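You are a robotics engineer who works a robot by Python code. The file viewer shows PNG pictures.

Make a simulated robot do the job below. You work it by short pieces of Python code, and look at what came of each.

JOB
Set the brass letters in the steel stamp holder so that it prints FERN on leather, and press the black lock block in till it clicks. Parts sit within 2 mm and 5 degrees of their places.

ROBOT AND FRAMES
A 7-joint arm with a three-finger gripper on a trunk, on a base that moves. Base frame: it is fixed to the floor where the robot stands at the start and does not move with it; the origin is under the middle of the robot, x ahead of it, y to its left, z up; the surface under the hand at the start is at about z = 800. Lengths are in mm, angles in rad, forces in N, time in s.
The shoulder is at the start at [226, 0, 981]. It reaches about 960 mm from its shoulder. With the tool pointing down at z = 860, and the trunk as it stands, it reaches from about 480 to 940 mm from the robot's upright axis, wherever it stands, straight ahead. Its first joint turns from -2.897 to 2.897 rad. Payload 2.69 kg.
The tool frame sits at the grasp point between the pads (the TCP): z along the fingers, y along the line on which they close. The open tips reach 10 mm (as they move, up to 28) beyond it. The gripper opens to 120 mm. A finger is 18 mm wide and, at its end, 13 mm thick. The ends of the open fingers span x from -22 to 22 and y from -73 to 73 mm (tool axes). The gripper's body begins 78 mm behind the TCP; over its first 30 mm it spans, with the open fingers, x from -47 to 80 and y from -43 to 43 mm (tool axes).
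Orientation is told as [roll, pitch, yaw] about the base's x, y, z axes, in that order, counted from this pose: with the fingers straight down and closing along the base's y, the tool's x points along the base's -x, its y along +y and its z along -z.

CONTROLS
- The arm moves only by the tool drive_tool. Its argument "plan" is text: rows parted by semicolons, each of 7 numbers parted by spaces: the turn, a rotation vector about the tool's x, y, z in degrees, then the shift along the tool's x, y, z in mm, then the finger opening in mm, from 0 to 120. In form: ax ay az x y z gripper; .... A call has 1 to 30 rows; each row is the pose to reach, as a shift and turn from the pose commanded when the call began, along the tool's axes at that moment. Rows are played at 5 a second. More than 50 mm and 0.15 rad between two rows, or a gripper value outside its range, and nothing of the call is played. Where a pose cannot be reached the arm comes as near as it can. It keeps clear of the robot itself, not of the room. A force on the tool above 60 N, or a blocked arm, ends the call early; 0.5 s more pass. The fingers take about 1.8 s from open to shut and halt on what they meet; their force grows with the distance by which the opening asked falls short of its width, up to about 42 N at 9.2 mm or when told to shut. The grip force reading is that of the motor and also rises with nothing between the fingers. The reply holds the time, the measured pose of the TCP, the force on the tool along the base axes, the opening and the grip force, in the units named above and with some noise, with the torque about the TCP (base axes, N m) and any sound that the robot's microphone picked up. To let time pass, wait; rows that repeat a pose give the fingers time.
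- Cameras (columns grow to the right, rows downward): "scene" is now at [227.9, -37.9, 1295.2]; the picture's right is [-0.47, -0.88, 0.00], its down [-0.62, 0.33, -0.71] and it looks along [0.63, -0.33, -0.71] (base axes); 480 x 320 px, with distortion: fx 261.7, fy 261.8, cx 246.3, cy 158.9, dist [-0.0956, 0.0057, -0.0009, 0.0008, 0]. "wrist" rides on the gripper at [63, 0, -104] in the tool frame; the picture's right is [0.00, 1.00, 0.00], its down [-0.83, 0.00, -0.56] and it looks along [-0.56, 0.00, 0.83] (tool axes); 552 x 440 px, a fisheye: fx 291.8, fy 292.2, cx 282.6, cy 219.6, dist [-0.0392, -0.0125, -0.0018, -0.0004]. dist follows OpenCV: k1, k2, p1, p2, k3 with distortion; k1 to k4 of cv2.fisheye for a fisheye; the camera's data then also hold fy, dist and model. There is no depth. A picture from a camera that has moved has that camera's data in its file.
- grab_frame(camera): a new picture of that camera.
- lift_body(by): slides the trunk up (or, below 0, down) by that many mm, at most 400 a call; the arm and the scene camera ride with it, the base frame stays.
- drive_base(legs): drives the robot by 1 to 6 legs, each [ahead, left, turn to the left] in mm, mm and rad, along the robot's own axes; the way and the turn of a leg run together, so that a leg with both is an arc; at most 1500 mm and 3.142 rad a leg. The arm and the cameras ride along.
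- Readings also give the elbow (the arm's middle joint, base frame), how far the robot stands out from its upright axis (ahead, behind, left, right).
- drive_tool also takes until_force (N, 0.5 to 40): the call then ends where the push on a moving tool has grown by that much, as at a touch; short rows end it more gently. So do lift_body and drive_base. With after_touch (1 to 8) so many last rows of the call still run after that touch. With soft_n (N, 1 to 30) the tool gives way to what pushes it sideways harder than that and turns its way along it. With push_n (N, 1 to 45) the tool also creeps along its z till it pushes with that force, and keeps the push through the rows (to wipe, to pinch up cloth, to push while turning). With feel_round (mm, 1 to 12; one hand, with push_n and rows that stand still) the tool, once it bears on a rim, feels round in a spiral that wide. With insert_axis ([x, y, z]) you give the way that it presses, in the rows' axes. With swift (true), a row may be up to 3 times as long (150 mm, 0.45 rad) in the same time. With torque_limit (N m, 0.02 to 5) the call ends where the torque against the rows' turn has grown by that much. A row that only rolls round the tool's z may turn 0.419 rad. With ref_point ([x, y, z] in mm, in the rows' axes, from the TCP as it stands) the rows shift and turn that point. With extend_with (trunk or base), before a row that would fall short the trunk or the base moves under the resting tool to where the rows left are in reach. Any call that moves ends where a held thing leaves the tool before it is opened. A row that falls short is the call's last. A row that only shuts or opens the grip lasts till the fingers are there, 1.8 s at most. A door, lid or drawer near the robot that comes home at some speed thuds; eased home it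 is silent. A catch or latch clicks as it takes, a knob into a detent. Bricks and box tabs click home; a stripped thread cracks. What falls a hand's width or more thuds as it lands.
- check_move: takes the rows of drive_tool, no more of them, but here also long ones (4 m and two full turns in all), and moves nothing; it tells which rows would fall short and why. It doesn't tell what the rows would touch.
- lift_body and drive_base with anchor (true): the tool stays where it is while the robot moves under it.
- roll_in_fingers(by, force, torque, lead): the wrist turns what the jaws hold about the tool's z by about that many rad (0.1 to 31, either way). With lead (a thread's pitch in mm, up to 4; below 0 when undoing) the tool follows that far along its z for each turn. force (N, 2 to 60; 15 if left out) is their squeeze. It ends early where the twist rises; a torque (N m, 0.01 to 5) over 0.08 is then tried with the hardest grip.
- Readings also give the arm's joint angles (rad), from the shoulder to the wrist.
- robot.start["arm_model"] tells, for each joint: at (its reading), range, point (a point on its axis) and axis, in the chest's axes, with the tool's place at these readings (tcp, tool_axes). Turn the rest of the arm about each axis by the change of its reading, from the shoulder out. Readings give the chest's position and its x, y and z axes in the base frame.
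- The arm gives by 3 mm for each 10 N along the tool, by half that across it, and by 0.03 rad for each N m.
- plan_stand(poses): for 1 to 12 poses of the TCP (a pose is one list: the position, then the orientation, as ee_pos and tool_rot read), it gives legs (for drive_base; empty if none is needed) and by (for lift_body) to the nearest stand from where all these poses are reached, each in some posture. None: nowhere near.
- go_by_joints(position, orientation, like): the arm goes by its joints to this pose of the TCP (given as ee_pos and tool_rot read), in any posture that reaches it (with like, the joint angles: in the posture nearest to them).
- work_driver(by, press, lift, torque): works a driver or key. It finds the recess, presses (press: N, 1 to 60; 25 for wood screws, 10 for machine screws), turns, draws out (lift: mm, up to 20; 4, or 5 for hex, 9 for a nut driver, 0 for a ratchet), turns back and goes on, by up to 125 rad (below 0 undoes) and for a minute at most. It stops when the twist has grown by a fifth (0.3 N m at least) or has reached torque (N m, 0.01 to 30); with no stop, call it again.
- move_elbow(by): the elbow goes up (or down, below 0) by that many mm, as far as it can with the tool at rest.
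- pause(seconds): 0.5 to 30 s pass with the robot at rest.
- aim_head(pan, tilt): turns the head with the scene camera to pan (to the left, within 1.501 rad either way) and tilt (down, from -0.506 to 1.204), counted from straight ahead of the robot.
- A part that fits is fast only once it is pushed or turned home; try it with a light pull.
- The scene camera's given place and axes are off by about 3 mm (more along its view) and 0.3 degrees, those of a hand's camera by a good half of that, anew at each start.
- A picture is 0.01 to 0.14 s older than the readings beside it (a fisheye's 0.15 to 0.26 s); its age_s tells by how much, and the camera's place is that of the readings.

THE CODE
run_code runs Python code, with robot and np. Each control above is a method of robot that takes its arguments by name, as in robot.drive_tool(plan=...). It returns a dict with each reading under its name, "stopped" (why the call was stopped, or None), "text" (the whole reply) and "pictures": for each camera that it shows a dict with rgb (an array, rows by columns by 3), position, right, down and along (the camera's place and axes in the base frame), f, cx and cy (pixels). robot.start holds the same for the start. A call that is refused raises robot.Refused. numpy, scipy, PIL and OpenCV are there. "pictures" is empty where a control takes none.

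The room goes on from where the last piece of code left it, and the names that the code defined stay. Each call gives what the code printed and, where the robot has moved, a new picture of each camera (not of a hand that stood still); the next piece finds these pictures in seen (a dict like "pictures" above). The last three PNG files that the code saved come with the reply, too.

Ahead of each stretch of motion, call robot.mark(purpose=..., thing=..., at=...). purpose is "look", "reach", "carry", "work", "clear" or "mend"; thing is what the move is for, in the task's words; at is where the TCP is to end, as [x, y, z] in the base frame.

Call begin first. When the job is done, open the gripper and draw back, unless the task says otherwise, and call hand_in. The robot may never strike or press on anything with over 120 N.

Request:
begin()

```text
The code runs in /workdir/runs/start0.
time_s: 0.0
ee_pos: [356.2, -410.2, 1035.8]
tool_rot: [0.0, -0.001, 0.0]
contact_force: [0.5, 0.2, -0.3]
moment: [0.0, 0.01, 0.02]
opening: 119.8
gripper_force: 0.0
joint angles: [0.255, 2.033, 1.164, 1.738, 1.026, 1.848, 0.974]
elbow: [524.9, -110.7, 1156.8]
trunk travel left (down, up): [-558.0, 55.0]
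robot x, y, heading: [0.5, -3.6, -0.004]
stands out: [599.0, 306.0, 306.0, 492.0]
chest position: [126.0, 0.1, 981.7]
chest axes: [[1.0, 0.0, 0.0], [0.0, 1.0, 0.0], [0.0, 0.0, 1.0]]
head pan, tilt: [-0.485, 0.785]
at 0 s; pictures: scene, wrist
```

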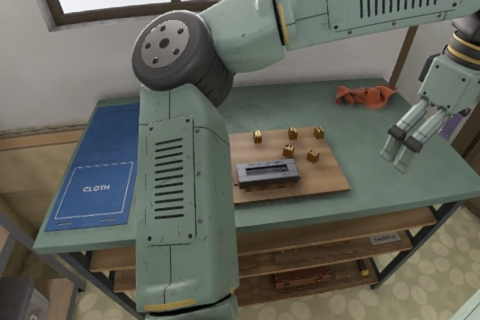

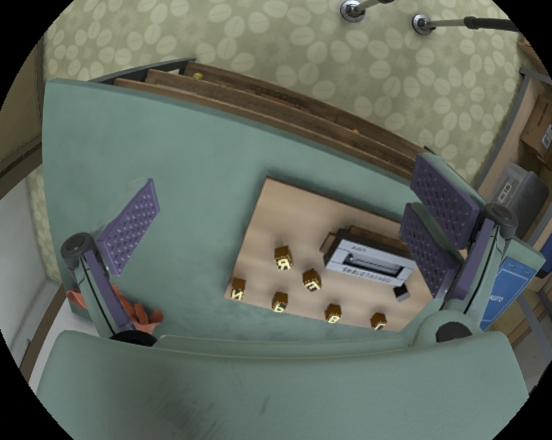

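```python
import cv2, json
from PIL import Image
print({k:v for k,v in robot.start.items() if k not in('pictures',)})
P=robot.start['pictures']
for c in P:
    print(c,{k:v for k,v in P[c].items() if k!='rgb'})
def crop(p,box,s,name):
    im=Image.fromarray(p['rgb']).crop(box)
    im=im.resize((im.width*s,im.height*s),Image.BICUBIC); im.save(name)
crop(P['wrist'],(210,170,450,350),5,'a.png')
crop(P['scene'],(220,110,360,215),8,'b.png')
```

```text
{'stopped': None, 'text': 'time_s: 0.0\nee_pos: [356.2, -410.2, 1035.8]\ntool_rot: [0.0, -0.001, 0.0]\ncontact_force: [0.5, 0.2, -0.3]\nmoment: [0.0, 0.01, 0.02]\nopening: 119.8\ngripper_force: 0.0\njoint angles: [0.255, 2.033, 1.164, 1.738, 1.026, 1.848, 0.974]\nelbow: [524.9, -110.7, 1156.8]\ntrunk travel left (down, up): [-558.0, 55.0]\nrobot x, y, heading: [0.5, -3.6, -0.004]\nstands out: [599.0, 306.0, 306.0, 492.0]\nchest position: [126.0, 0.1, 981.7]\nchest axes: [[1.0, 0.0, 0.0], [0.0, 1.0, 0.0], [0.0, 0.0, 1.0]]\nhead pan, tilt: [-0.485, 0.785]', 'time_s': 0.0, 'ee_pos': [356.2, -410.2, 1035.8], 'tool_rot': [0.0, -0.001, 0.0], 'contact_force': [0.5, 0.2, -0.3], 'moment': [0.0, 0.01, 0.02], 'opening': 119.8, 'gripper_force': 0.0, 'joint angles': [0.255, 2.033, 1.164, 1.738, 1.026, 1.848, 0.974], 'elbow': [524.9, -110.7, 1156.8], 'trunk travel left (down, up)': [-558.0, 55.0], 'robot x, y, heading': [0.5, -3.6, -0.004], 'stands out': [599.0, 306.0, 306.0, 492.0], 'chest position': [126.0, 0.1, 981.7], 'chest axes': [[1.0, 0.0, 0.0], [0.0, 1.0, 0.0], [0.0, 0.0, 1.0]], 'head pan, tilt': [-0.485, 0.785], 'arm_model': {'at': [0.25482, 2.03244, 1.16396, 1.73835, 1.02573, 1.84883, 0.97372], 'range': [[-2.86234, 2.86234], [-1.15192, 2.16421], [-2.56563, 2.56563], [0.03491, 2.56563], [-2.86234, 2.86234], [-2.00713, 2.00713], [-3.00197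, 3.00197]], 'point': [[100.0, 0.0, 100.0], [100.0, 0.0, 0.0], [193.6, -24.4, 48.1], [397.7, -111.0, 172.9], [363.2, -215.4, 222.1], [230.7, -410.0, 289.4], [230.7, -410.0, 219.4]], 'axis': [[0.0, 0.0, -1.0], [-0.2521, -0.9677, 0.0], [0.8664, -0.2257, 0.4455], [0.2962, -0.486, -0.8223], [-0.541, -0.7948, 0.2749], [0.8267, -0.5627, -0.0002], [-0.0005, -0.0003, -1.0]], 'slides': [False, False, False, False, False, False, False], 'tcp': [230.6, -410.1, 54.0], 'tool_axes': [[-1.0, 0.0006, 0.0005], [0.0006, 1.0, -0.0003], [-0.0005, -0.0003, -1.0]]}}
scene {'position': array([ 227.9,  -37.9, 1295.2]), 'right': array([-0.467 , -0.8843,  0.    ]), 'down': array([-0.625 ,  0.3301, -0.7074]), 'along': array([ 0.6255, -0.3303, -0.7068]), 'f': 261.7, 'cx': 246.3, 'cy': 158.9, 'fy': 261.8, 'dist': array([-0.0956,  0.0057, -0.0009,  0.0008,  0.    ]), 'model': 'radial', 'age_s': 0.087}
wrist {'position': array([ 292.1, -410.2, 1139.5]), 'right': array([-3.3e-03,  1.0e+00,  7.0e-04]), 'down': array([0.8318, 0.0023, 0.555 ]), 'along': array([ 0.555 ,  0.0024, -0.8318]), 'f': 291.8, 'cx': 282.6, 'cy': 219.6, 'fy': 292.2, 'dist': array([-0.0392, -0.0125, -0.0018, -0.0004]), 'model': 'fisheye', 'age_s': 0.176}
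at 0 s; pictures: a.png, b.png
```

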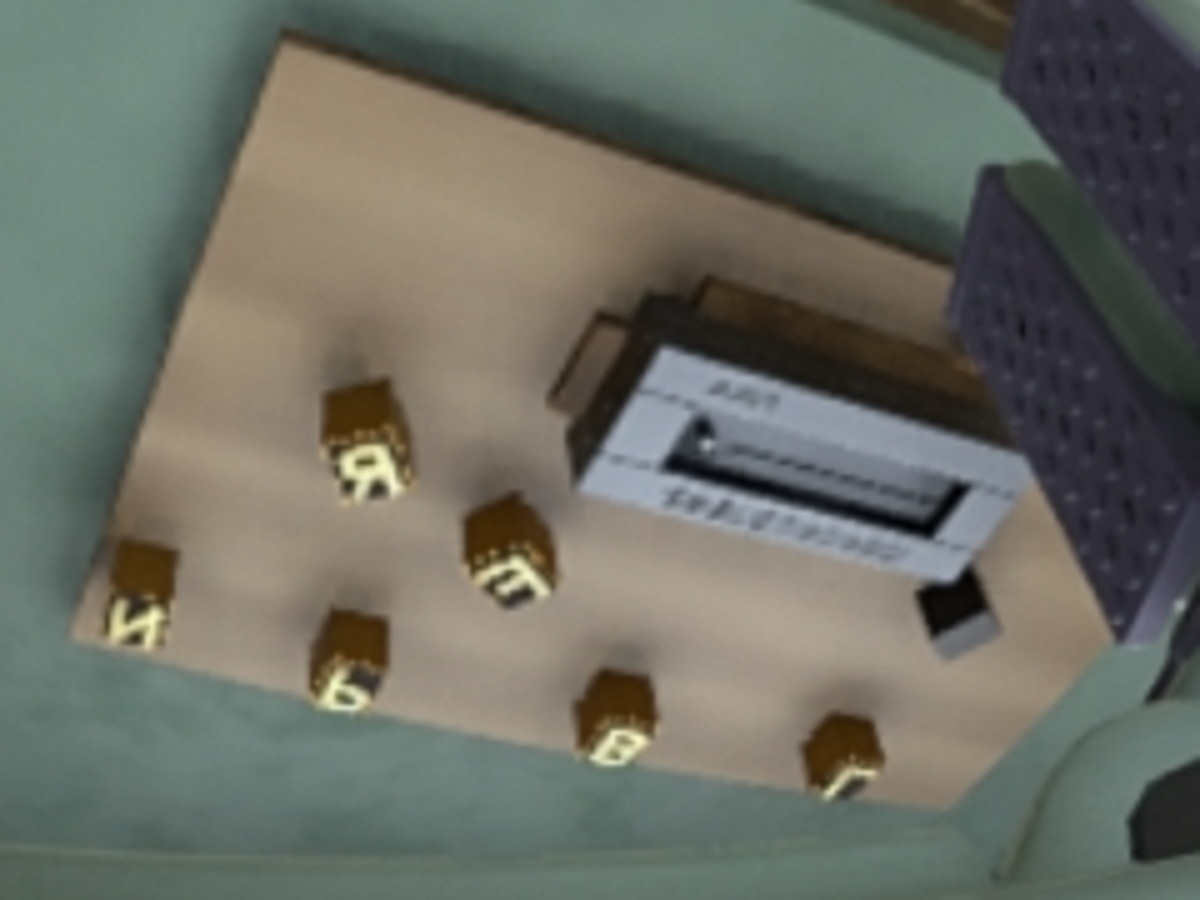

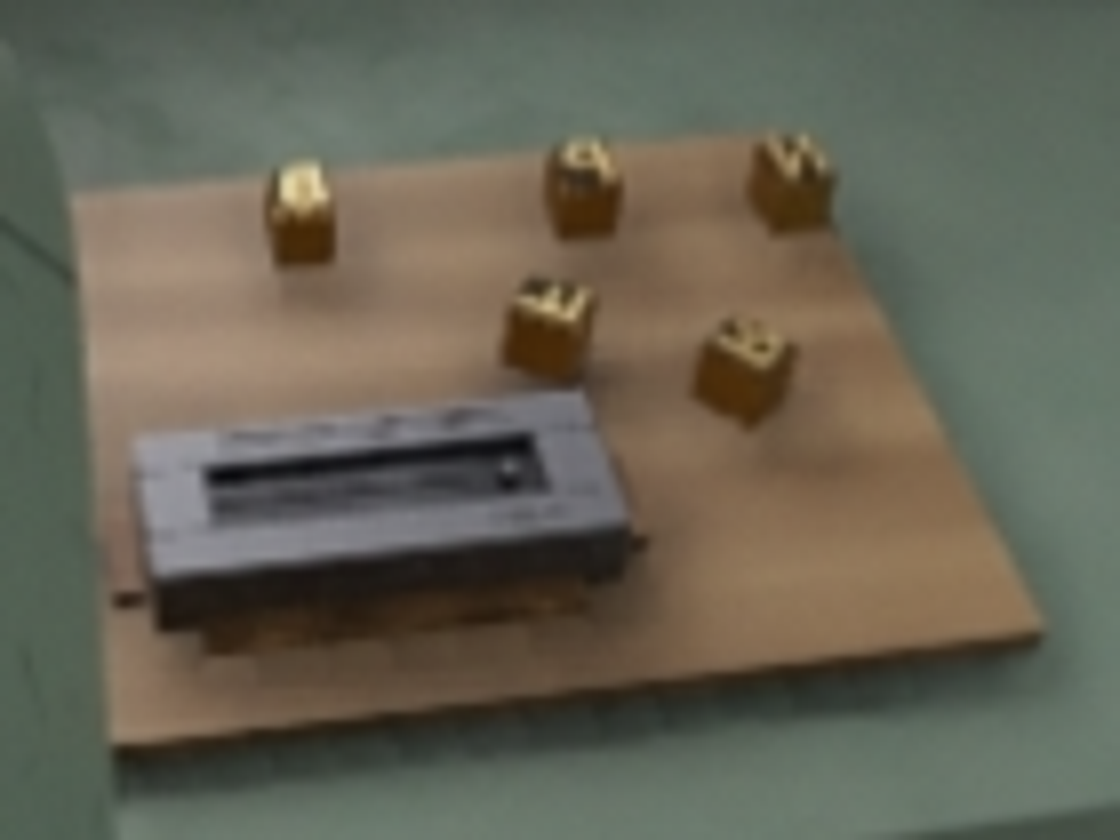

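```python
def K(p): return np.array([[p['f'],0,p['cx']],[0,p.get('fy',p['f']),p['cy']],[0,0,1.]])
def Rm(p): return np.array([p['right'],p['down'],p['along']],float)
def proj(p,X):
    X=np.asarray(X,float); sh=X.shape[:-1]
    c=(X.reshape(-1,3)-p['position'])@Rm(p).T
    d=np.array(p['dist'],float)
    if p['model']=='fisheye':
        r=np.hypot(c[:,0],c[:,1]); th=np.arctan2(r,c[:,2])
        td=th*(1+d[0]*th**2+d[1]*th**4+d[2]*th**6+d[3]*th**8)
        x=c[:,0]/np.maximum(r,1e-9)*td; y=c[:,1]/np.maximum(r,1e-9)*td
    else:
        a=c[:,0]/c[:,2]; b=c[:,1]/c[:,2]; r2=a*a+b*b
        k=1+d[0]*r2+d[1]*r2*r2+d[4]*r2**3
        x=a*k+2*d[2]*a*b+d[3]*(r2+2*a*a); y=b*k+d[2]*(r2+2*b*b)+2*d[3]*a*b
    return np.stack([p['f']*x+p['cx'],p['fy']*y+p['cy']],-1).reshape(sh+(2,))
def ray(p,uv):
    uv=np.array(uv,float).reshape(-1,1,2)
    if p['model']=='fisheye': n=cv2.fisheye.undistortPoints(uv,K(p),np.array(p['dist'],float))
    else: n=cv2.undistortPoints(uv,K(p),np.array(p['dist'],float))
    n=n.reshape(-1,2); v=np.c_[n,np.ones(len(n))]@Rm(p)
    return (v/np.linalg.norm(v,axis=1)[:,None]).squeeze()
def onz(p,uv,z):
    v=np.atleast_2d(ray(p,uv)); return (p['position']+v*((z-p['position'][2])/v[:,2])[:,None]).squeeze()
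def tri(obs):
    A=np.zeros((3,3));b=np.zeros(3)
    for p,uv in obs:
        v=ray(p,uv);M=np.eye(3)-np.outer(v,v);A+=M;b+=M@p['position']
    X=np.linalg.solve(A,b)
    return X,[np.round(proj(p,X)-uv,1) for p,uv in obs]
np.set_printoptions(precision=2,suppress=True)
W=lambda x,y:np.array([210+(x+.5)/5-.5,170+(y+.5)/5-.5])
S=lambda x,y:np.array([220+(x+.5)/8-.5,110+(y+.5)/8-.5])
for n,w,s in [('board nr',(283,42),(1044,630)),('board fr',(72,638),(790,130)),('hold nr',(663,347),(628,524)),('hold fr',(580,487),(581,390)),('hold fl',(957,584),(133,438)),('slot nr',(700,413),(551,492)),('slot fr',(663,467),(533,432)),('slot fl',(936,538),(205,468)),('slot nl',(973,485),(215,526)),('R',(368,470),(750,340)),('E',(512,580),(555,298)),('N',(136,622),(798,155)),('P',(345,688),(588,165)),('B',(617,748),(302,183))]:
    print(n,*tri([(P['wrist'],W(*w)),(P['scene'],S(*s))]))
```

```text
board nr [ 447.2  -429.48  819.02] [array([-0. ,  1.4]), array([0.4, 0.7])]
board fr [ 664.82 -508.25  822.34] [array([-0.4,  1.9]), array([0.1, 1.1])]
hold nr [ 524.59 -330.87  840.54] [array([-0.2,  1.6]), array([0.3, 0.9])]
hold fr [ 574.27 -348.75  842.03] [array([-0.3,  2.1]), array([0.3, 1.2])]
hold fl [ 621.13 -218.63  842.43] [array([-0.2,  1.2]), array([0.2, 0.8])]
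slot nr [ 545.67 -317.8   841.64] [array([-0.1,  1. ]), array([0.2, 0.6])]
slot fr [ 566.49 -325.71  842.28] [array([-0.2,  1.9]), array([0.3, 1.1])]
slot fl [ 600.25 -232.12  841.8 ] [array([-0.2,  1.5]), array([0.2, 1. ])]
slot nl [ 579.72 -224.7   840.35] [array([-0.2,  1.6]), array([0.2, 1. ])]
R [ 567.28 -408.7   842.23] [array([-0.3,  2.3]), array([0.3, 1.2])]
E [ 612.86 -365.46  841.66] [array([-0.3,  2. ]), array([0.2, 1.2])]
N [ 632.3  -480.42  843.28] [array([-0.5,  2.3]), array([0.2, 1.3])]
P [ 666.14 -415.84  839.74] [array([-0.4,  1.7]), array([0.1, 1. ])]
B [ 701.36 -322.18  841.19] [array([-0.4,  1.8]), array([0.1, 1.2])]
at 0 s; pictures: none, as the robot has not moved
```

```python
def ortho(p,c,z,half,s=4,ang=0,name=None,grid=10):
    # view from above; up = direction ang (rad from +x), right = 90deg clockwise of it
    if np.isscalar(half): half=(half,half)
    up=np.array([np.cos(ang),np.sin(ang)]); rt=np.array([np.sin(ang),-np.cos(ang)])
    w=int(2*half[0]*s);h=int(2*half[1]*s)
    U,V=np.meshgrid((np.arange(w)-w/2)/s,(h/2-np.arange(h))/s)
    X=np.stack([c[0]+U*rt[0]+V*up[0],c[1]+U*rt[1]+V*up[1],np.full(U.shape,z)],-1)
    uv=proj(p,X).astype(np.float32)
    im=cv2.remap(p['rgb'],uv[...,0],uv[...,1],cv2.INTER_CUBIC)
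    if name: Image.fromarray(np.clip(im,0,255).astype(np.uint8)).save(name)
    return im
def avg(cam,n=6):
    ps=[robot.grab_frame(camera=cam)['pictures'][cam] for i in range(n)]
    q=dict(ps[-1]); q['rgb']=np.round(np.mean([p['rgb'].astype(float) for p in ps],0)).astype(np.uint8)
    for k in('position','right','down','along'): q[k]=np.mean([p[k] for p in ps],0)
    print(cam,'pos sd',np.std([p['position'] for p in ps],0),'along sd',np.std([p['along'] for p in ps],0)*1000)
    return q
w0=avg('wrist');s0=avg('scene')
ortho(w0,(630,-300),842,(230,130),3,np.radians(-20),'a.png')
ortho(s0,(630,-300),842,(230,130),3,np.radians(-20),'b.png');
```

```text
wrist pos sd [0. 0. 0.] along sd [0. 0. 0.]
scene pos sd [0. 0. 0.] along sd [0. 0. 0.]
at 0 s; pictures: a.png, b.png
```

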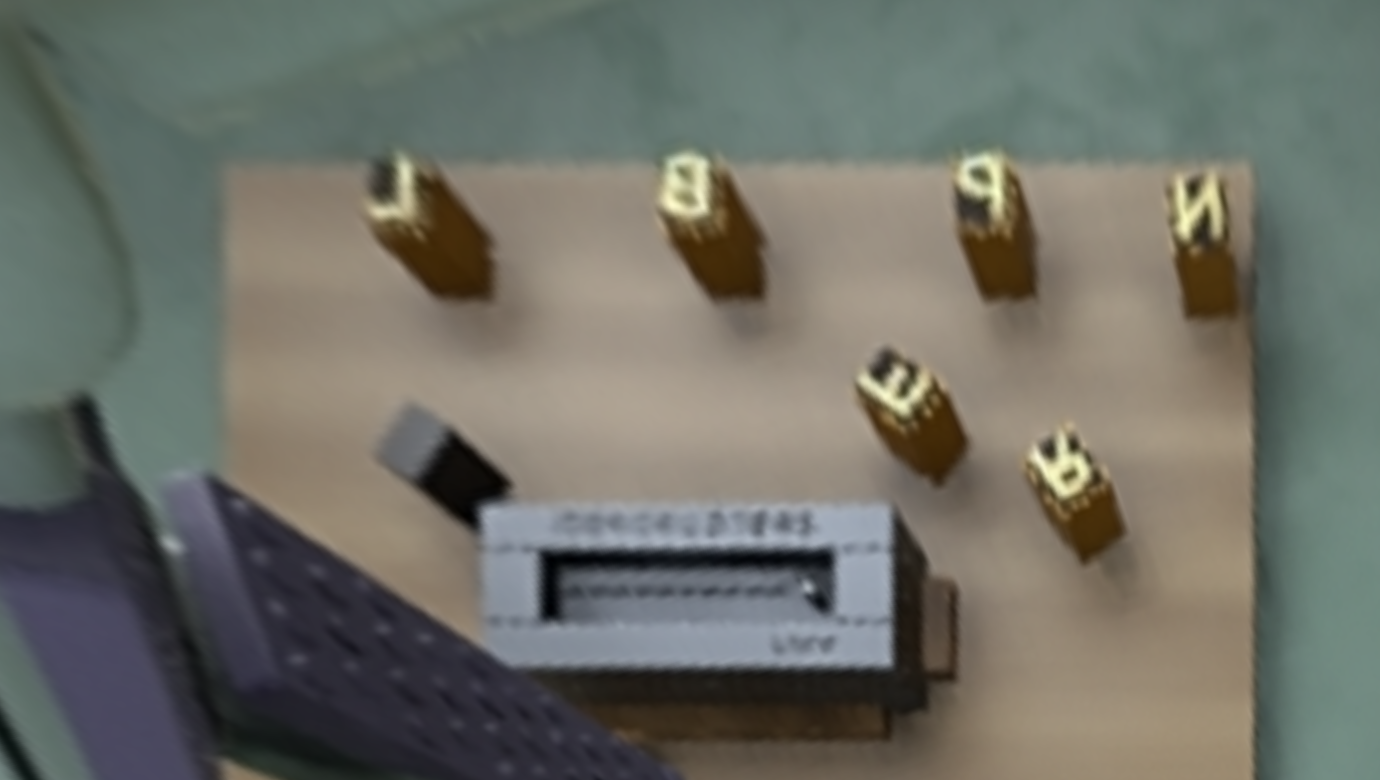

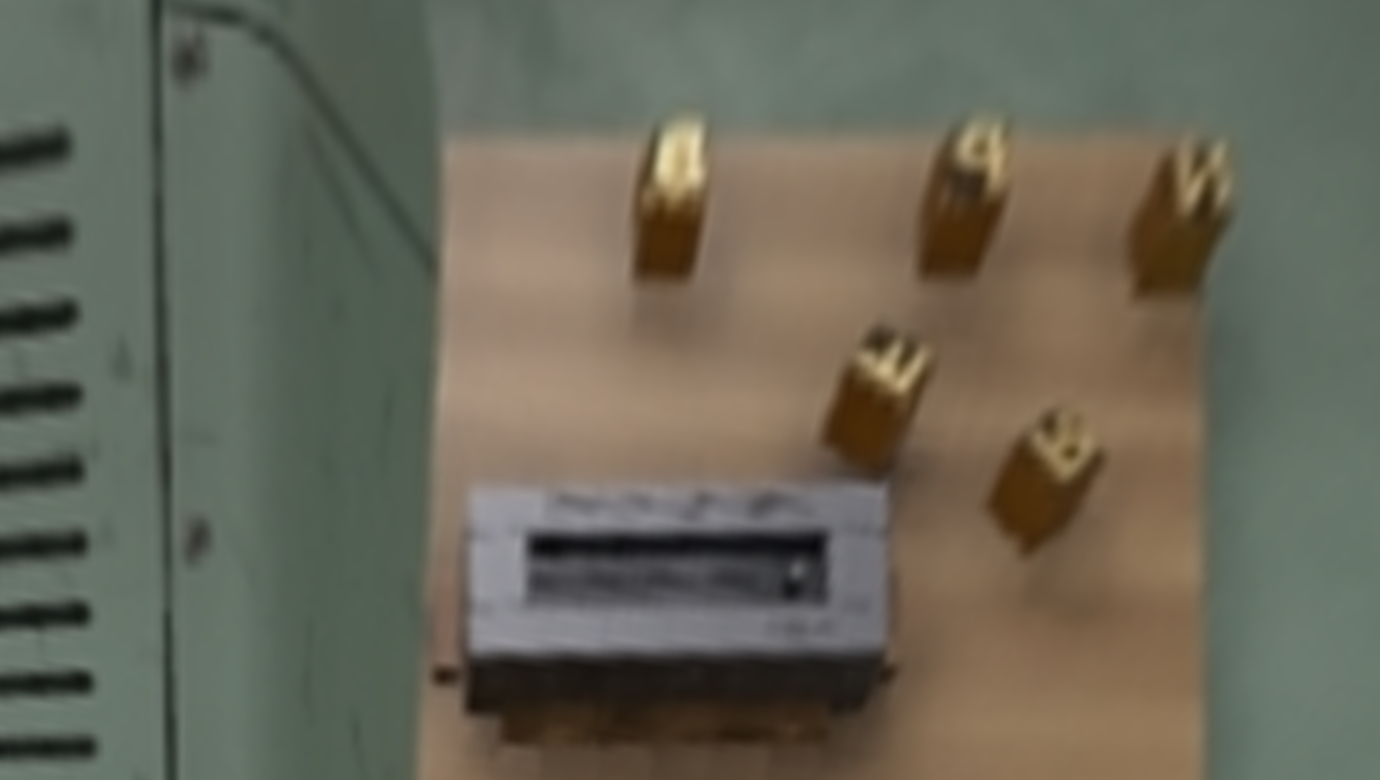

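```python
from scipy.spatial.transform import Rotation as Rot
R0=np.diag([-1.,1,-1])
def Rtool(rpy): return Rot.from_euler('xyz',rpy).as_matrix()@R0
def Ryaw(d): return Rtool([0,0,np.radians(d)])
st={'pos':np.array([356.3,-410.1,1035.8]),'yaw':0.0,'open':120.}
def rows_for(pts):
    Rc=Ryaw(st['yaw']); out=[]
    for p,y,o in pts:
        rv=Rot.from_matrix(Rc.T@Ryaw(y)).as_rotvec(degrees=True); d=Rc.T@(np.array(p)-st['pos'])
        out.append(' '.join('%.3f'%v for v in [*rv,*d,o]))
    return '; '.join(out)
def path(wps,yaw=None,op=None,step=35,dy=7.5,yr=(0,1),orng=(0,1),n=None,r=25):
    # smooth path through waypoints with rounded corners, eased ends
    yaw=st['yaw'] if yaw is None else yaw; op=st['open'] if op is None else op
    W_=[st['pos']]+[np.array(w,float) for w in wps]; pl=[W_[0]]
    for i in range(1,len(W_)-1):
        a,b,c=W_[i-1],W_[i],W_[i+1]
        la,lc=np.linalg.norm(a-b),np.linalg.norm(c-b); rr=min(r,la/2,lc/2)
        p0=b+(a-b)/la*rr;p2=b+(c-b)/lc*rr
        pl+=[(1-t)**2*p0+2*t*(1-t)*b+t*t*p2 for t in np.linspace(0,1,9)]
    pl=np.array(pl+[W_[-1]]); s=np.r_[0,np.cumsum(np.linalg.norm(np.diff(pl,axis=0),axis=1)+1e-9)]
    for N in ([n] if n else range(1,61)):
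        t=np.arange(N+1)/N; e=0.5*t+0.5*(3*t*t-2*t**3)
        pp=np.stack([np.interp(e*s[-1],s,pl[:,k]) for k in range(3)],1)
        yy=st['yaw']+(yaw-st['yaw'])*np.clip((t-yr[0])/(yr[1]-yr[0]),0,1)
        oo=st['open']+(op-st['open'])*np.clip((t-orng[0])/(orng[1]-orng[0]),0,1)
        if np.linalg.norm(np.diff(pp,axis=0),axis=1).max()<=step and np.abs(np.diff(yy)).max()<=dy: break
    return list(zip(pp[1:],yy[1:],oo[1:]))
def show(r):
    print({k:r.get(k) for k in('time_s','stopped','ee_pos','tool_rot','contact_force','moment','opening','gripper_force','joint angles','elbow')})
    known=('time_s','ee_pos','tool_rot','contact_force','moment','opening','gripper_force','joint angles','elbow','trunk travel','robot x','stands out','chest','head pan')
    for l in r['text'].split('\n'):
        if not l.startswith(known): print('  >>',l)
def play(pts,**kw):
    global last
    for i in range(0,len(pts),30):
        ch=pts[i:i+30]
        r=robot.drive_tool(plan=rows_for(ch),**kw); last=r
        if r['stopped']:
            st.update(pos=np.array(r['ee_pos'],float),open=ch[-1][2]); 
            if abs(ch[-1][1]-st['yaw'])>1e-6: st['yaw']=np.degrees(r['tool_rot'][2])
            show(r); return r
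        st.update(pos=np.array(ch[-1][0],float),yaw=ch[-1][1],open=ch[-1][2])
    show(r); print('cmd',st); return r
pts=path([(560,-375,935)],yaw=70,op=100)
print(len(pts)); print(robot.check_move(plan=rows_for(pts))['text'])
print(robot.check_move(plan=rows_for([((560,-375,935),70,100),((635,-482,900),70,50),((635,-482,850),70,50),((635,-482,920),70,50),((590,-240,900),70,50),((567,-408,900),0,50),((567,-408,850),-80,50)]))['text'])
```

```text
10
every row is in reach
every row is in reach
at 0 s; pictures: scene, wrist
```

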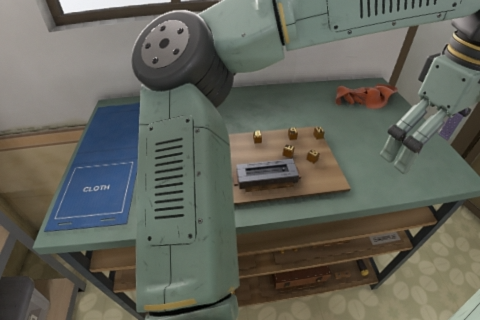

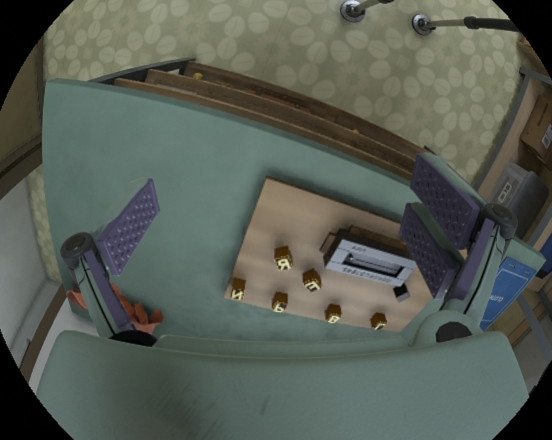

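```python
robot.mark(purpose='reach',thing='brass letter N',at=[632,-480,850])
r=play(path([(565,-375,935)],yaw=70,op=100))
w1=avg('wrist');s1=avg('scene')
print({k:v for k,v in w1.items() if k!='rgb'})
ortho(w1,(620,-300),838,(230,130),3,np.radians(-20),'a.png')
crop(w1,(80,0,500,360),3,'b.png')
```

```text
{'time_s': 2.6, 'stopped': None, 'ee_pos': [565.7, -374.5, 933.2], 'tool_rot': [-0.003, 0.0, 1.224], 'contact_force': [0.6, 0.2, 0.6], 'moment': [0.01, 0.01, 0.0], 'opening': 98.7, 'gripper_force': 0.0, 'joint angles': [-0.063, 1.97, 1.445, 1.66, 1.162, 1.649, 0.278], 'elbow': [558.6, -15.3, 1124.3]}
  >> joints allow a turn about the tool's z of: [2.793, -3.316]
cmd {'pos': array([ 565., -375.,  935.]), 'yaw': np.float64(70.0), 'open': np.float64(100.0)}
wrist pos sd [0. 0. 0.] along sd [0. 0. 0.]
scene pos sd [0. 0. 0.] along sd [0. 0. 0.]
{'position': array([ 541.5, -432.9, 1038.5]), 'right': array([-0.94,  0.34, -0.  ]), 'down': array([0.28, 0.78, 0.55]), 'along': array([ 0.19,  0.52, -0.83]), 'f': 291.8, 'cx': 282.6, 'cy': 219.6, 'fy': 292.2, 'dist': array([-0.04, -0.01, -0.  , -0.  ]), 'model': 'fisheye', 'age_s': 0.168}
at 3 s; pictures: scene, wrist, a.png, b.png
```

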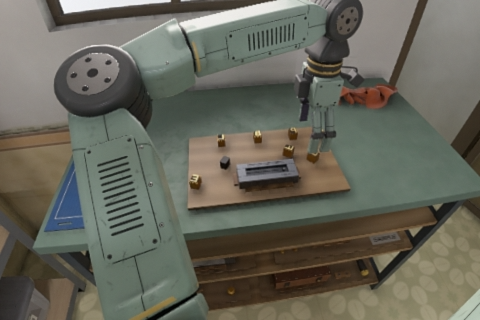

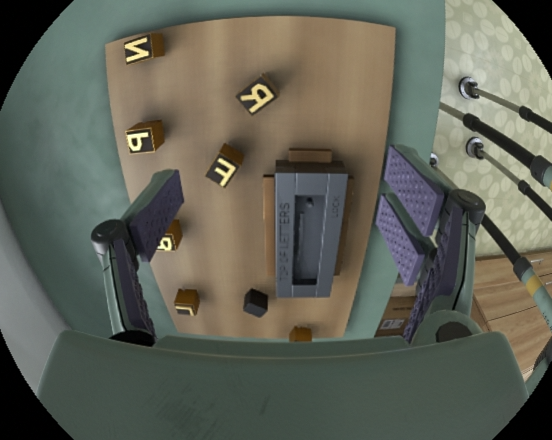

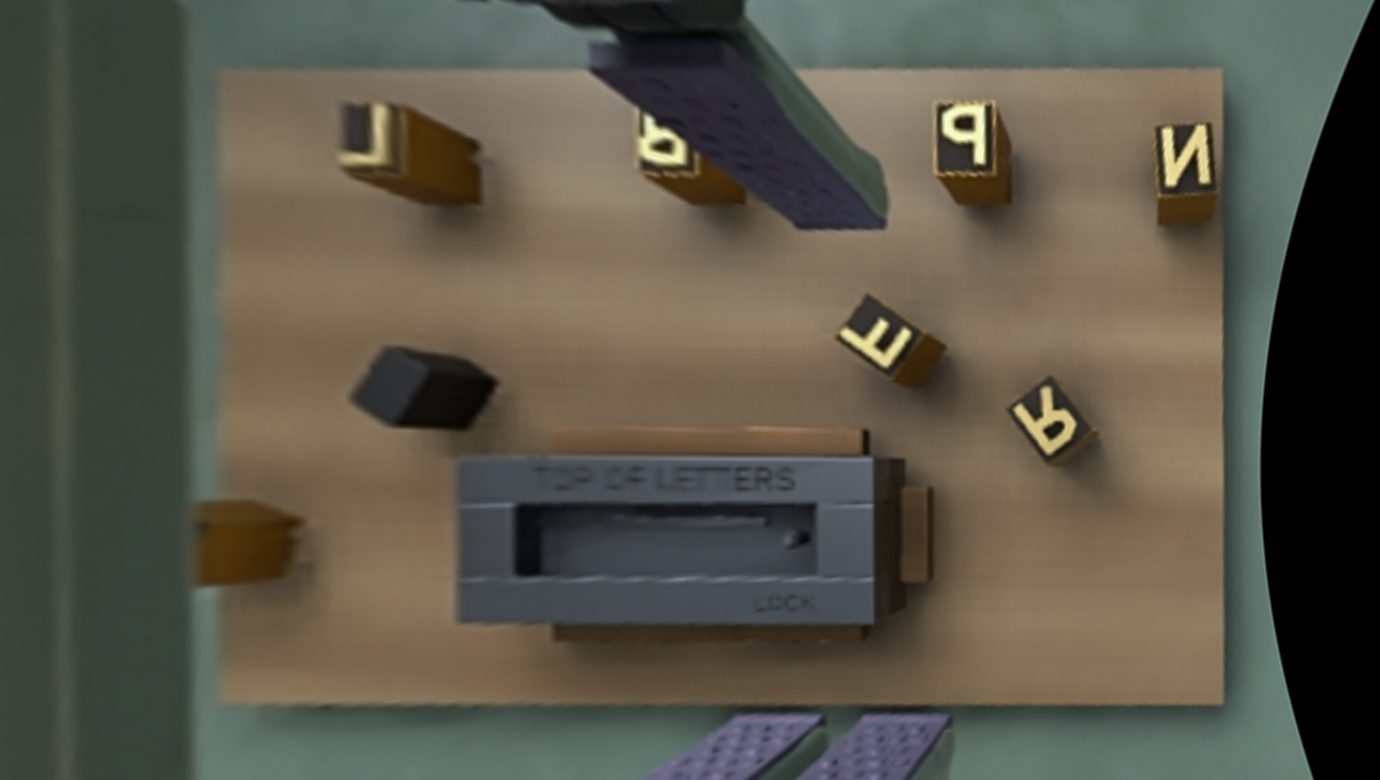

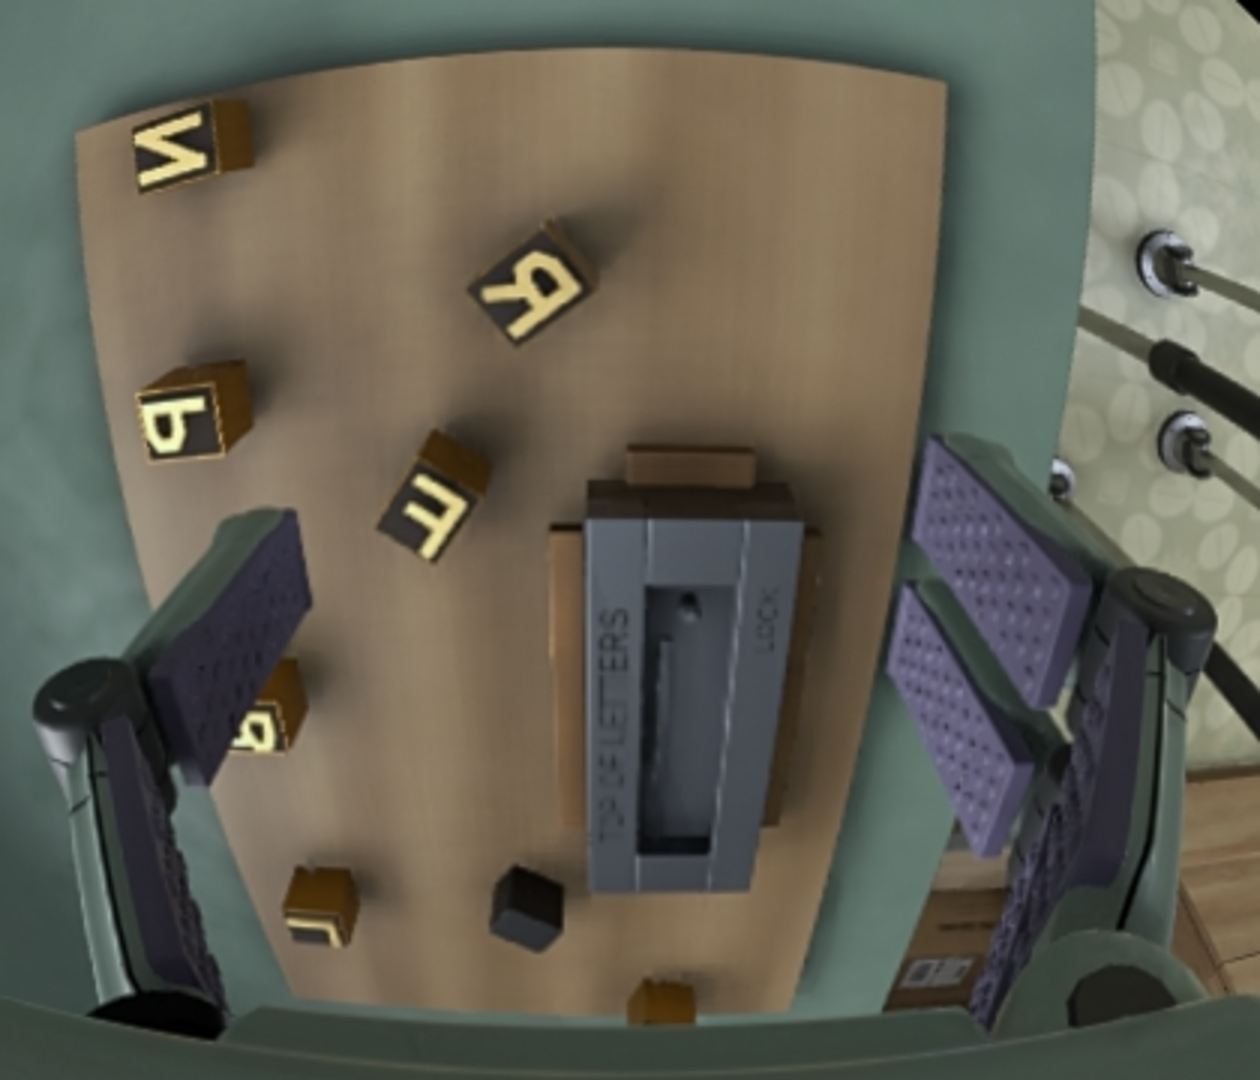

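```python
def tile(items,name,size=450,gamma=1.0,cols=3):
    ims=[]
    for p,(u,v),h in items:
        im=Image.fromarray((255*(p['rgb']/255.)**gamma).astype(np.uint8)).crop((int(u-h),int(v-h),int(u+h),int(v+h))).resize((size,size),Image.BICUBIC); ims.append(im)
    rows=(len(ims)+cols-1)//cols
    o=Image.new('RGB',(size*min(cols,len(ims)),size*rows))
    for i,im in enumerate(ims): o.paste(im,(size*(i%cols),size*(i//cols)))
    o.save(name)
tile([(w1,(144,49),26),(w1,(144,137),26),(w1,(257,94),26),(w1,(225,165),26),(w1,(187,302),20),(w1,(256,302),20)],'a.png',gamma=0.7)
tile([(s0,(319,133),12),(s1,(195,182),12),(s1,(225,162),12),(s1,(222,140),12),(s0,(313,156),12),(s1,(289,151),12)],'b.png',gamma=0.7)
tile([(w1,(308,228),80)],'c.png',size=1120,gamma=0.7)
```

```text
at 3 s; pictures: a.png, b.png, c.png
```

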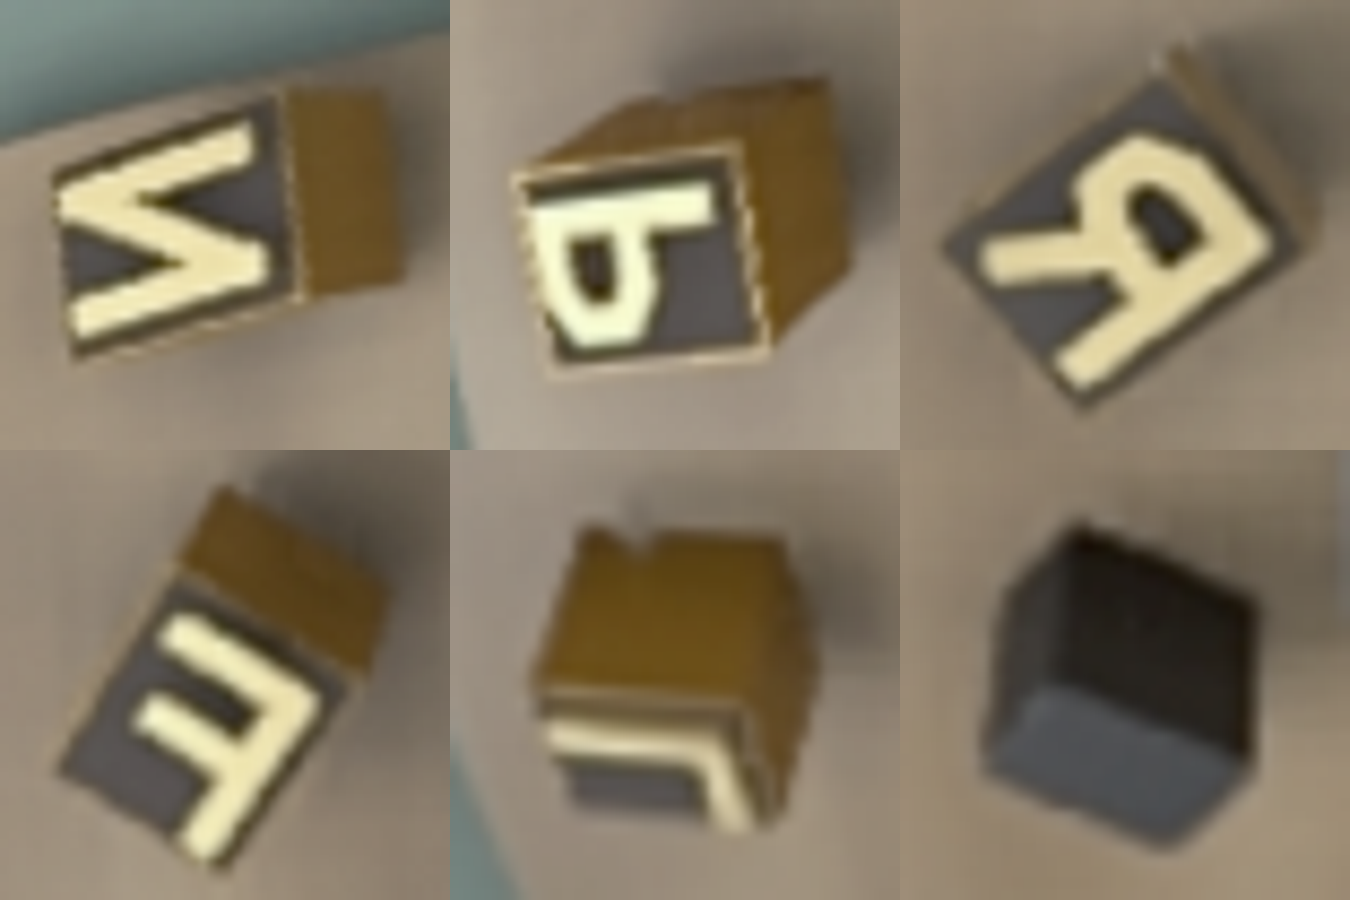

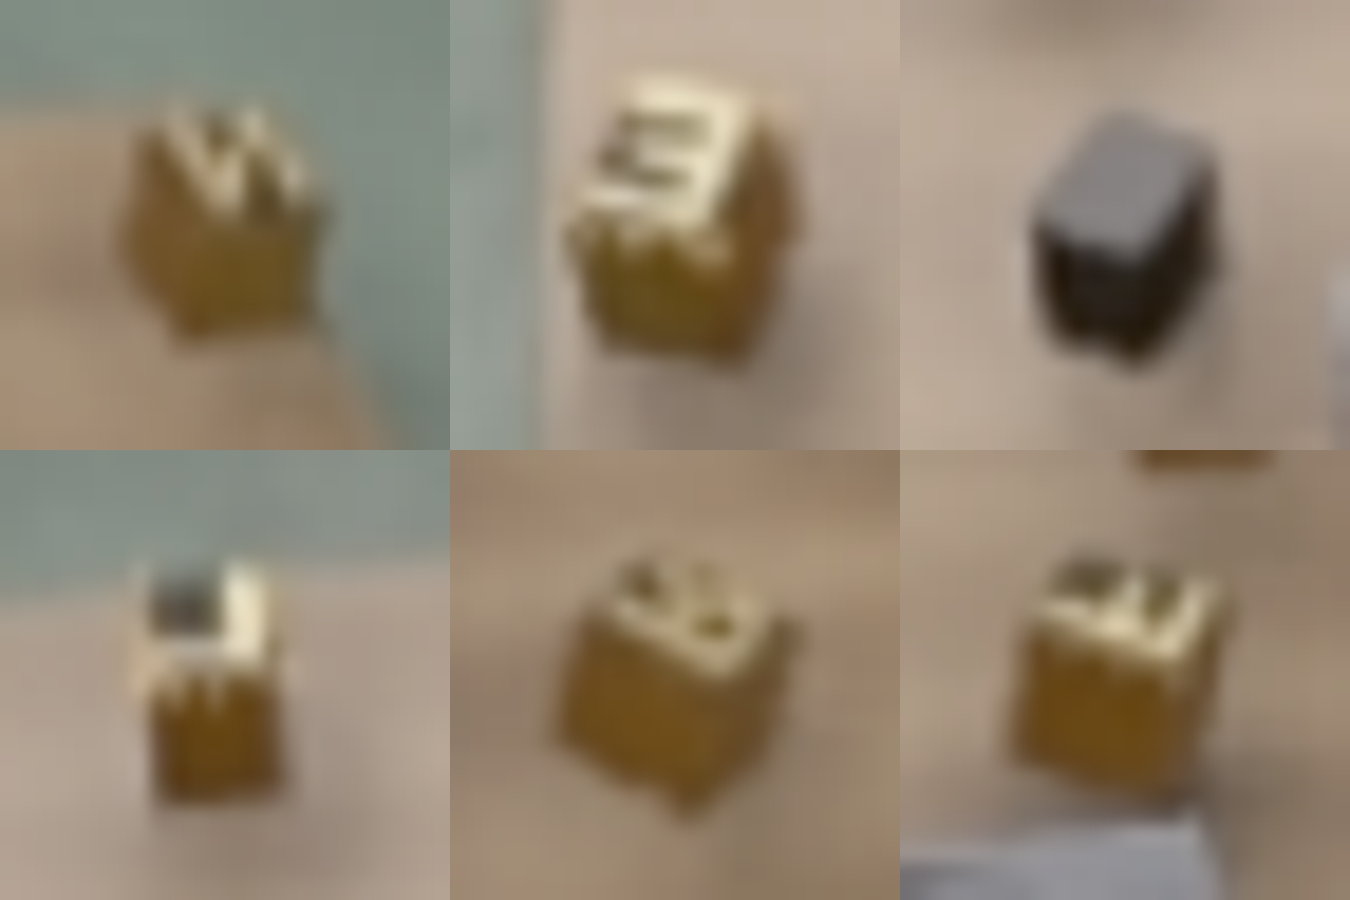

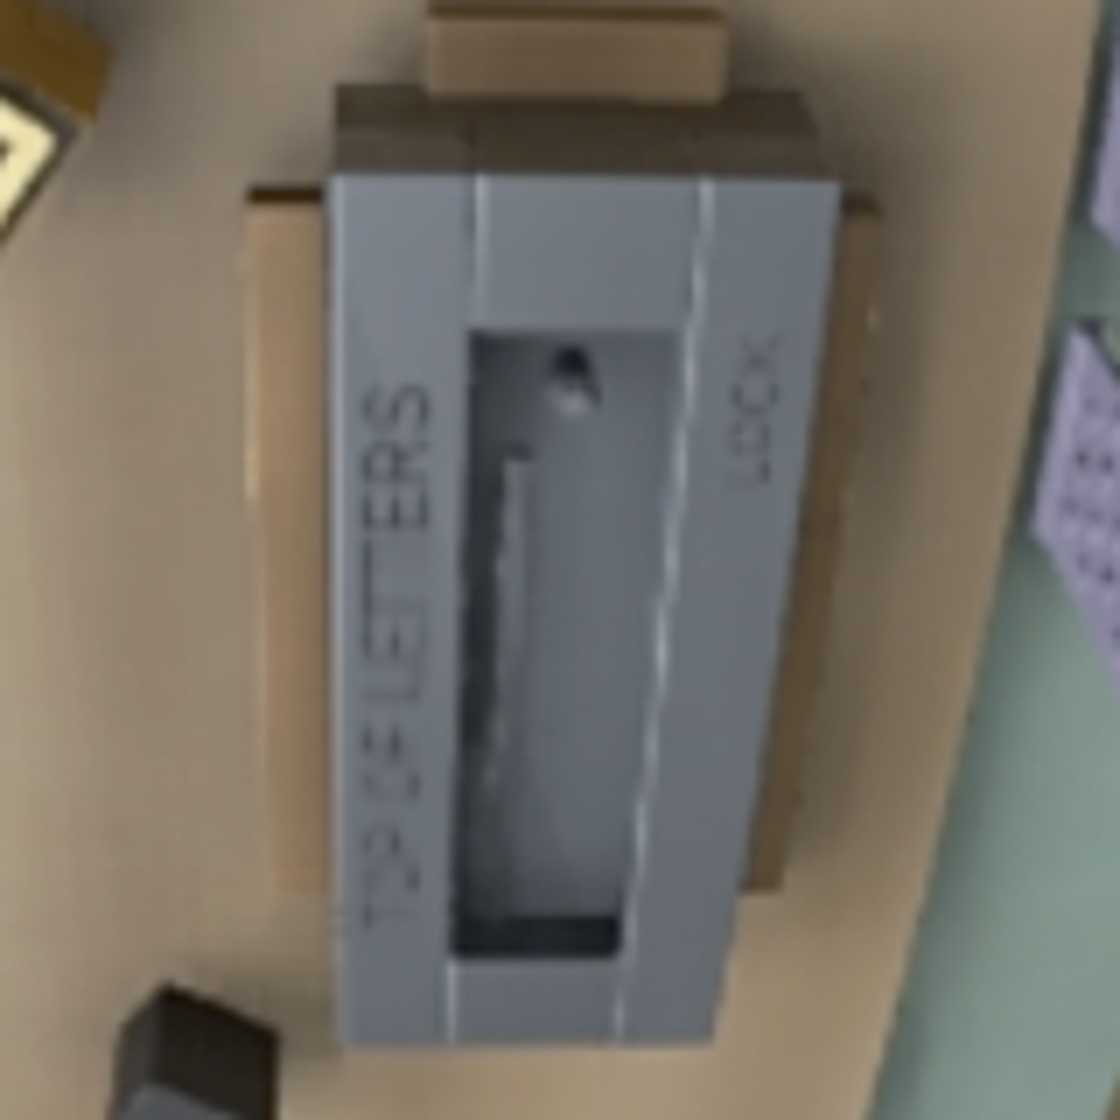

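```python
np.set_printoptions(precision=4,suppress=True)
prev=None
for i in range(6):
    r=robot.grab_frame(camera='wrist'); p=r['pictures']['wrist']
    R=Rtool(r['tool_rot']) if 'tool_rot' in r else None
    print(r.get('time_s'),r.get('ee_pos'),r.get('tool_rot'),r.get('opening'),p['position'],p['right'],p['along'])
    if R is not None: print('   ',R.T@(p['position']-r['ee_pos']),R.T@p['right'],R.T@p['along'])
    if prev is not None: print('   diff',np.std(prev-p['rgb'].astype(float)))
    prev=p['rgb'].astype(float)
print(r['text'])
print({k:v for k,v in last['pictures'].get('wrist',{}).items() if k!='rgb'})
```

```text
None None None None [ 541.5 -432.9 1038.5] [-0.9415  0.337  -0.0032] [ 0.189   0.5203 -0.8329]
None None None None [ 541.5 -432.9 1038.5] [-0.9415  0.337  -0.0032] [ 0.189   0.5203 -0.8329]
   diff 1.1126230439261144
None None None None [ 541.5 -432.9 1038.5] [-0.9415  0.337  -0.0032] [ 0.189   0.5203 -0.8329]
   diff 3.294782616208239
None None None None [ 541.5 -432.9 1038.5] [-0.9415  0.337  -0.0032] [ 0.189   0.5203 -0.8329]
   diff 1.2654479921327897
None None None None [ 541.5 -432.9 1038.5] [-0.9415  0.337  -0.0032] [ 0.189   0.5203 -0.8329]
   diff 2.8940968477309545
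None None None None [ 541.5 -432.9 1038.5] [-0.9415  0.337  -0.0032] [ 0.189   0.5203 -0.8329]
   diff 1.7448129666643803
taken
{}
at 3 s; pictures: none, as the robot has not moved
```

```python
r=robot.pause(seconds=0.5); print(r['text'])
p=robot.grab_frame(camera='wrist')['pictures']['wrist']
R=Rtool(r['tool_rot']);print(p['position'],p['right'],p['along']);print('   ',R.T@(p['position']-r['ee_pos']),R.T@p['right'],R.T@p['along'])
print(last['text'])
print(s1['position'],s1['right'],s1['along'],s0['position'],s0['right'],s0['along'])
```

```text
time_s: 3.2
ee_pos: [565.5, -374.6, 933.3]
tool_rot: [-0.003, 0.0, 1.222]
contact_force: [-0.7, 0.1, 0.4]
mean force: [0.28, 0.2, 0.19]
moment: [-0.03, 0.0, 0.03]
opening: 98.7
gripper_force: 0.1
joint angles: [-0.063, 1.972, 1.443, 1.662, 1.162, 1.648, 0.279]
elbow: [558.6, -15.3, 1124.3]
trunk travel left (down, up): [-558.0, 55.0]
robot x, y, heading: [0.5, -3.6, -0.004]
stands out: [640.0, 306.0, 306.0, 460.0]
chest position: [126.0, 0.1, 981.7]
chest axes: [[1.0, 0.0, 0.0], [0.0, 1.0, 0.0], [0.0, 0.0, 1.0]]
head pan, tilt: [-0.485, 0.785]
[ 541.2 -432.9 1038.6] [-0.9409  0.3387 -0.004 ] [ 0.1906  0.5197 -0.8329]
    [  63.0944    2.5958 -105.3083] [0.0033 1.     0.001 ] [-0.5535  0.001   0.8329]
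time_s: 2.6
ee_pos: [565.7, -374.5, 933.2]
tool_rot: [-0.003, 0.0, 1.224]
contact_force: [0.6, 0.2, 0.6]
moment: [0.01, 0.01, 0.0]
opening: 98.7
gripper_force: 0.0
joint angles: [-0.063, 1.97, 1.445, 1.66, 1.162, 1.649, 0.278]
elbow: [558.6, -15.3, 1124.3]
joints allow a turn about the tool's z of: [2.793, -3.316]
trunk travel left (down, up): [-558.0, 55.0]
robot x, y, heading: [0.5, -3.6, -0.004]
stands out: [640.0, 306.0, 306.0, 460.0]
chest position: [126.0, 0.1, 981.7]
chest axes: [[1.0, 0.0, 0.0], [0.0, 1.0, 0.0], [0.0, 0.0, 1.0]]
head pan, tilt: [-0.485, 0.785]
[ 227.9  -37.9 1295.2] [-0.467  -0.8843  0.    ] [ 0.6255 -0.3303 -0.7068] [ 227.9  -37.9 1295.2] [-0.467  -0.8843  0.    ] [ 0.6255 -0.3303 -0.7068]
at 3 s; pictures: scene, wrist
```

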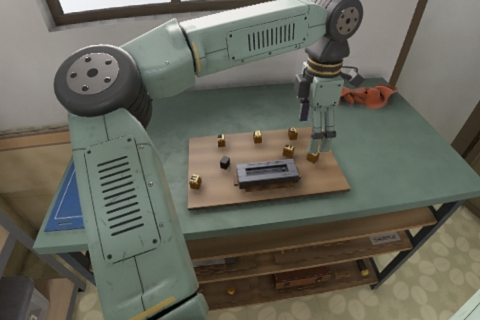

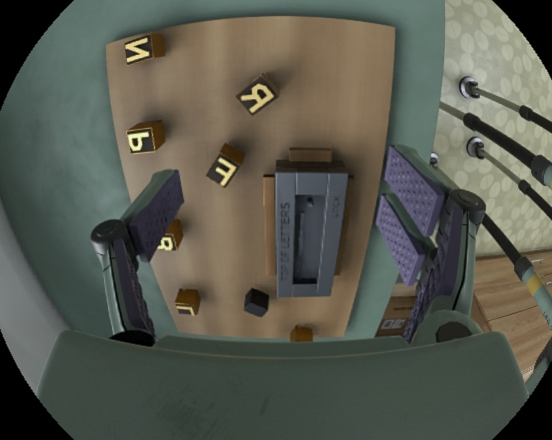

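```python
np.set_printoptions(precision=2,suppress=True)
def T(c,h,size,x,y): return np.array([c[0]-h+(x+.5)*2*h/size-.5,c[1]-h+(y+.5)*2*h/size-.5])
C=lambda x,y:T((308,228),80,1120,x,y)
B=lambda x,y:np.array([80+(x+.5)/3-.5,(y+.5)/3-.5])
Q={}
for n,a,b in [('board nr',W(283,42),B(946,85)),('board fr',W(72,638),B(77,133)),('hold nr',W(663,347),C(842,181)),('hold fr',W(580,487),C(329,174)),('hold fl',W(957,584),C(338,1043)),('slot nr',W(700,413),C(690,331)),('slot fr',W(663,467),C(471,331)),('slot fl',W(936,538),C(450,958)),('slot nl',W(973,485),C(620,958))]:
    X,e=tri([(w0,a),(w1,b)]);Q[n]=X;print(n,X,e)
for a,b in [('hold nr','hold fr'),('hold fr','hold fl'),('slot nr','slot fr'),('slot fr','slot fl'),('slot nr','slot nl'),('slot nl','slot fl')]:
    d=Q[b]-Q[a];print(a,b,np.linalg.norm(d),np.degrees(np.arctan2(d[1],d[0])))
```

```text
board nr [ 449.72 -430.    809.75] [array([-0.,  0.]), array([0. , 0.1])]
board fr [ 677.4  -512.34  807.64] [array([-0.6,  0.2]), array([0.6, 0.7])]
hold nr [ 525.48 -329.77  835.92] [array([ 0., -0.]), array([0., 0.])]
hold fr [ 579.56 -346.91  831.88] [array([-0.2, -0.1]), array([0. , 0.3])]
hold fl [ 628.43 -213.48  832.49] [array([-0.2, -0.3]), array([-0.1,  0.6])]
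slot nr [ 546.93 -317.24  837.55] [array([-0.4, -0.2]), array([0. , 0.8])]
slot fr [ 570.86 -323.59  833.39] [array([-0.2, -0.1]), array([0. , 0.3])]
slot fl [ 605.7  -227.61  833.35] [array([0., 0.]), array([ 0. , -0.1])]
slot nl [ 581.89 -221.58  835.22] [array([0.3, 0.3]), array([ 0.1, -0.6])]
hold nr hold fr 56.875718572893014 -17.5897346624361
hold fr hold fl 142.1026954792124 69.88318659214573
slot nr slot fr 25.105050813766322 -14.86681878635314
slot fr slot fl 102.10761899495286 70.05225248929995
slot nr slot nl 101.87394235641074 69.92820583538955
slot nl slot fl 24.63474694240533 -14.215979879007053
at 3 s; pictures: none, as the robot has not moved
```

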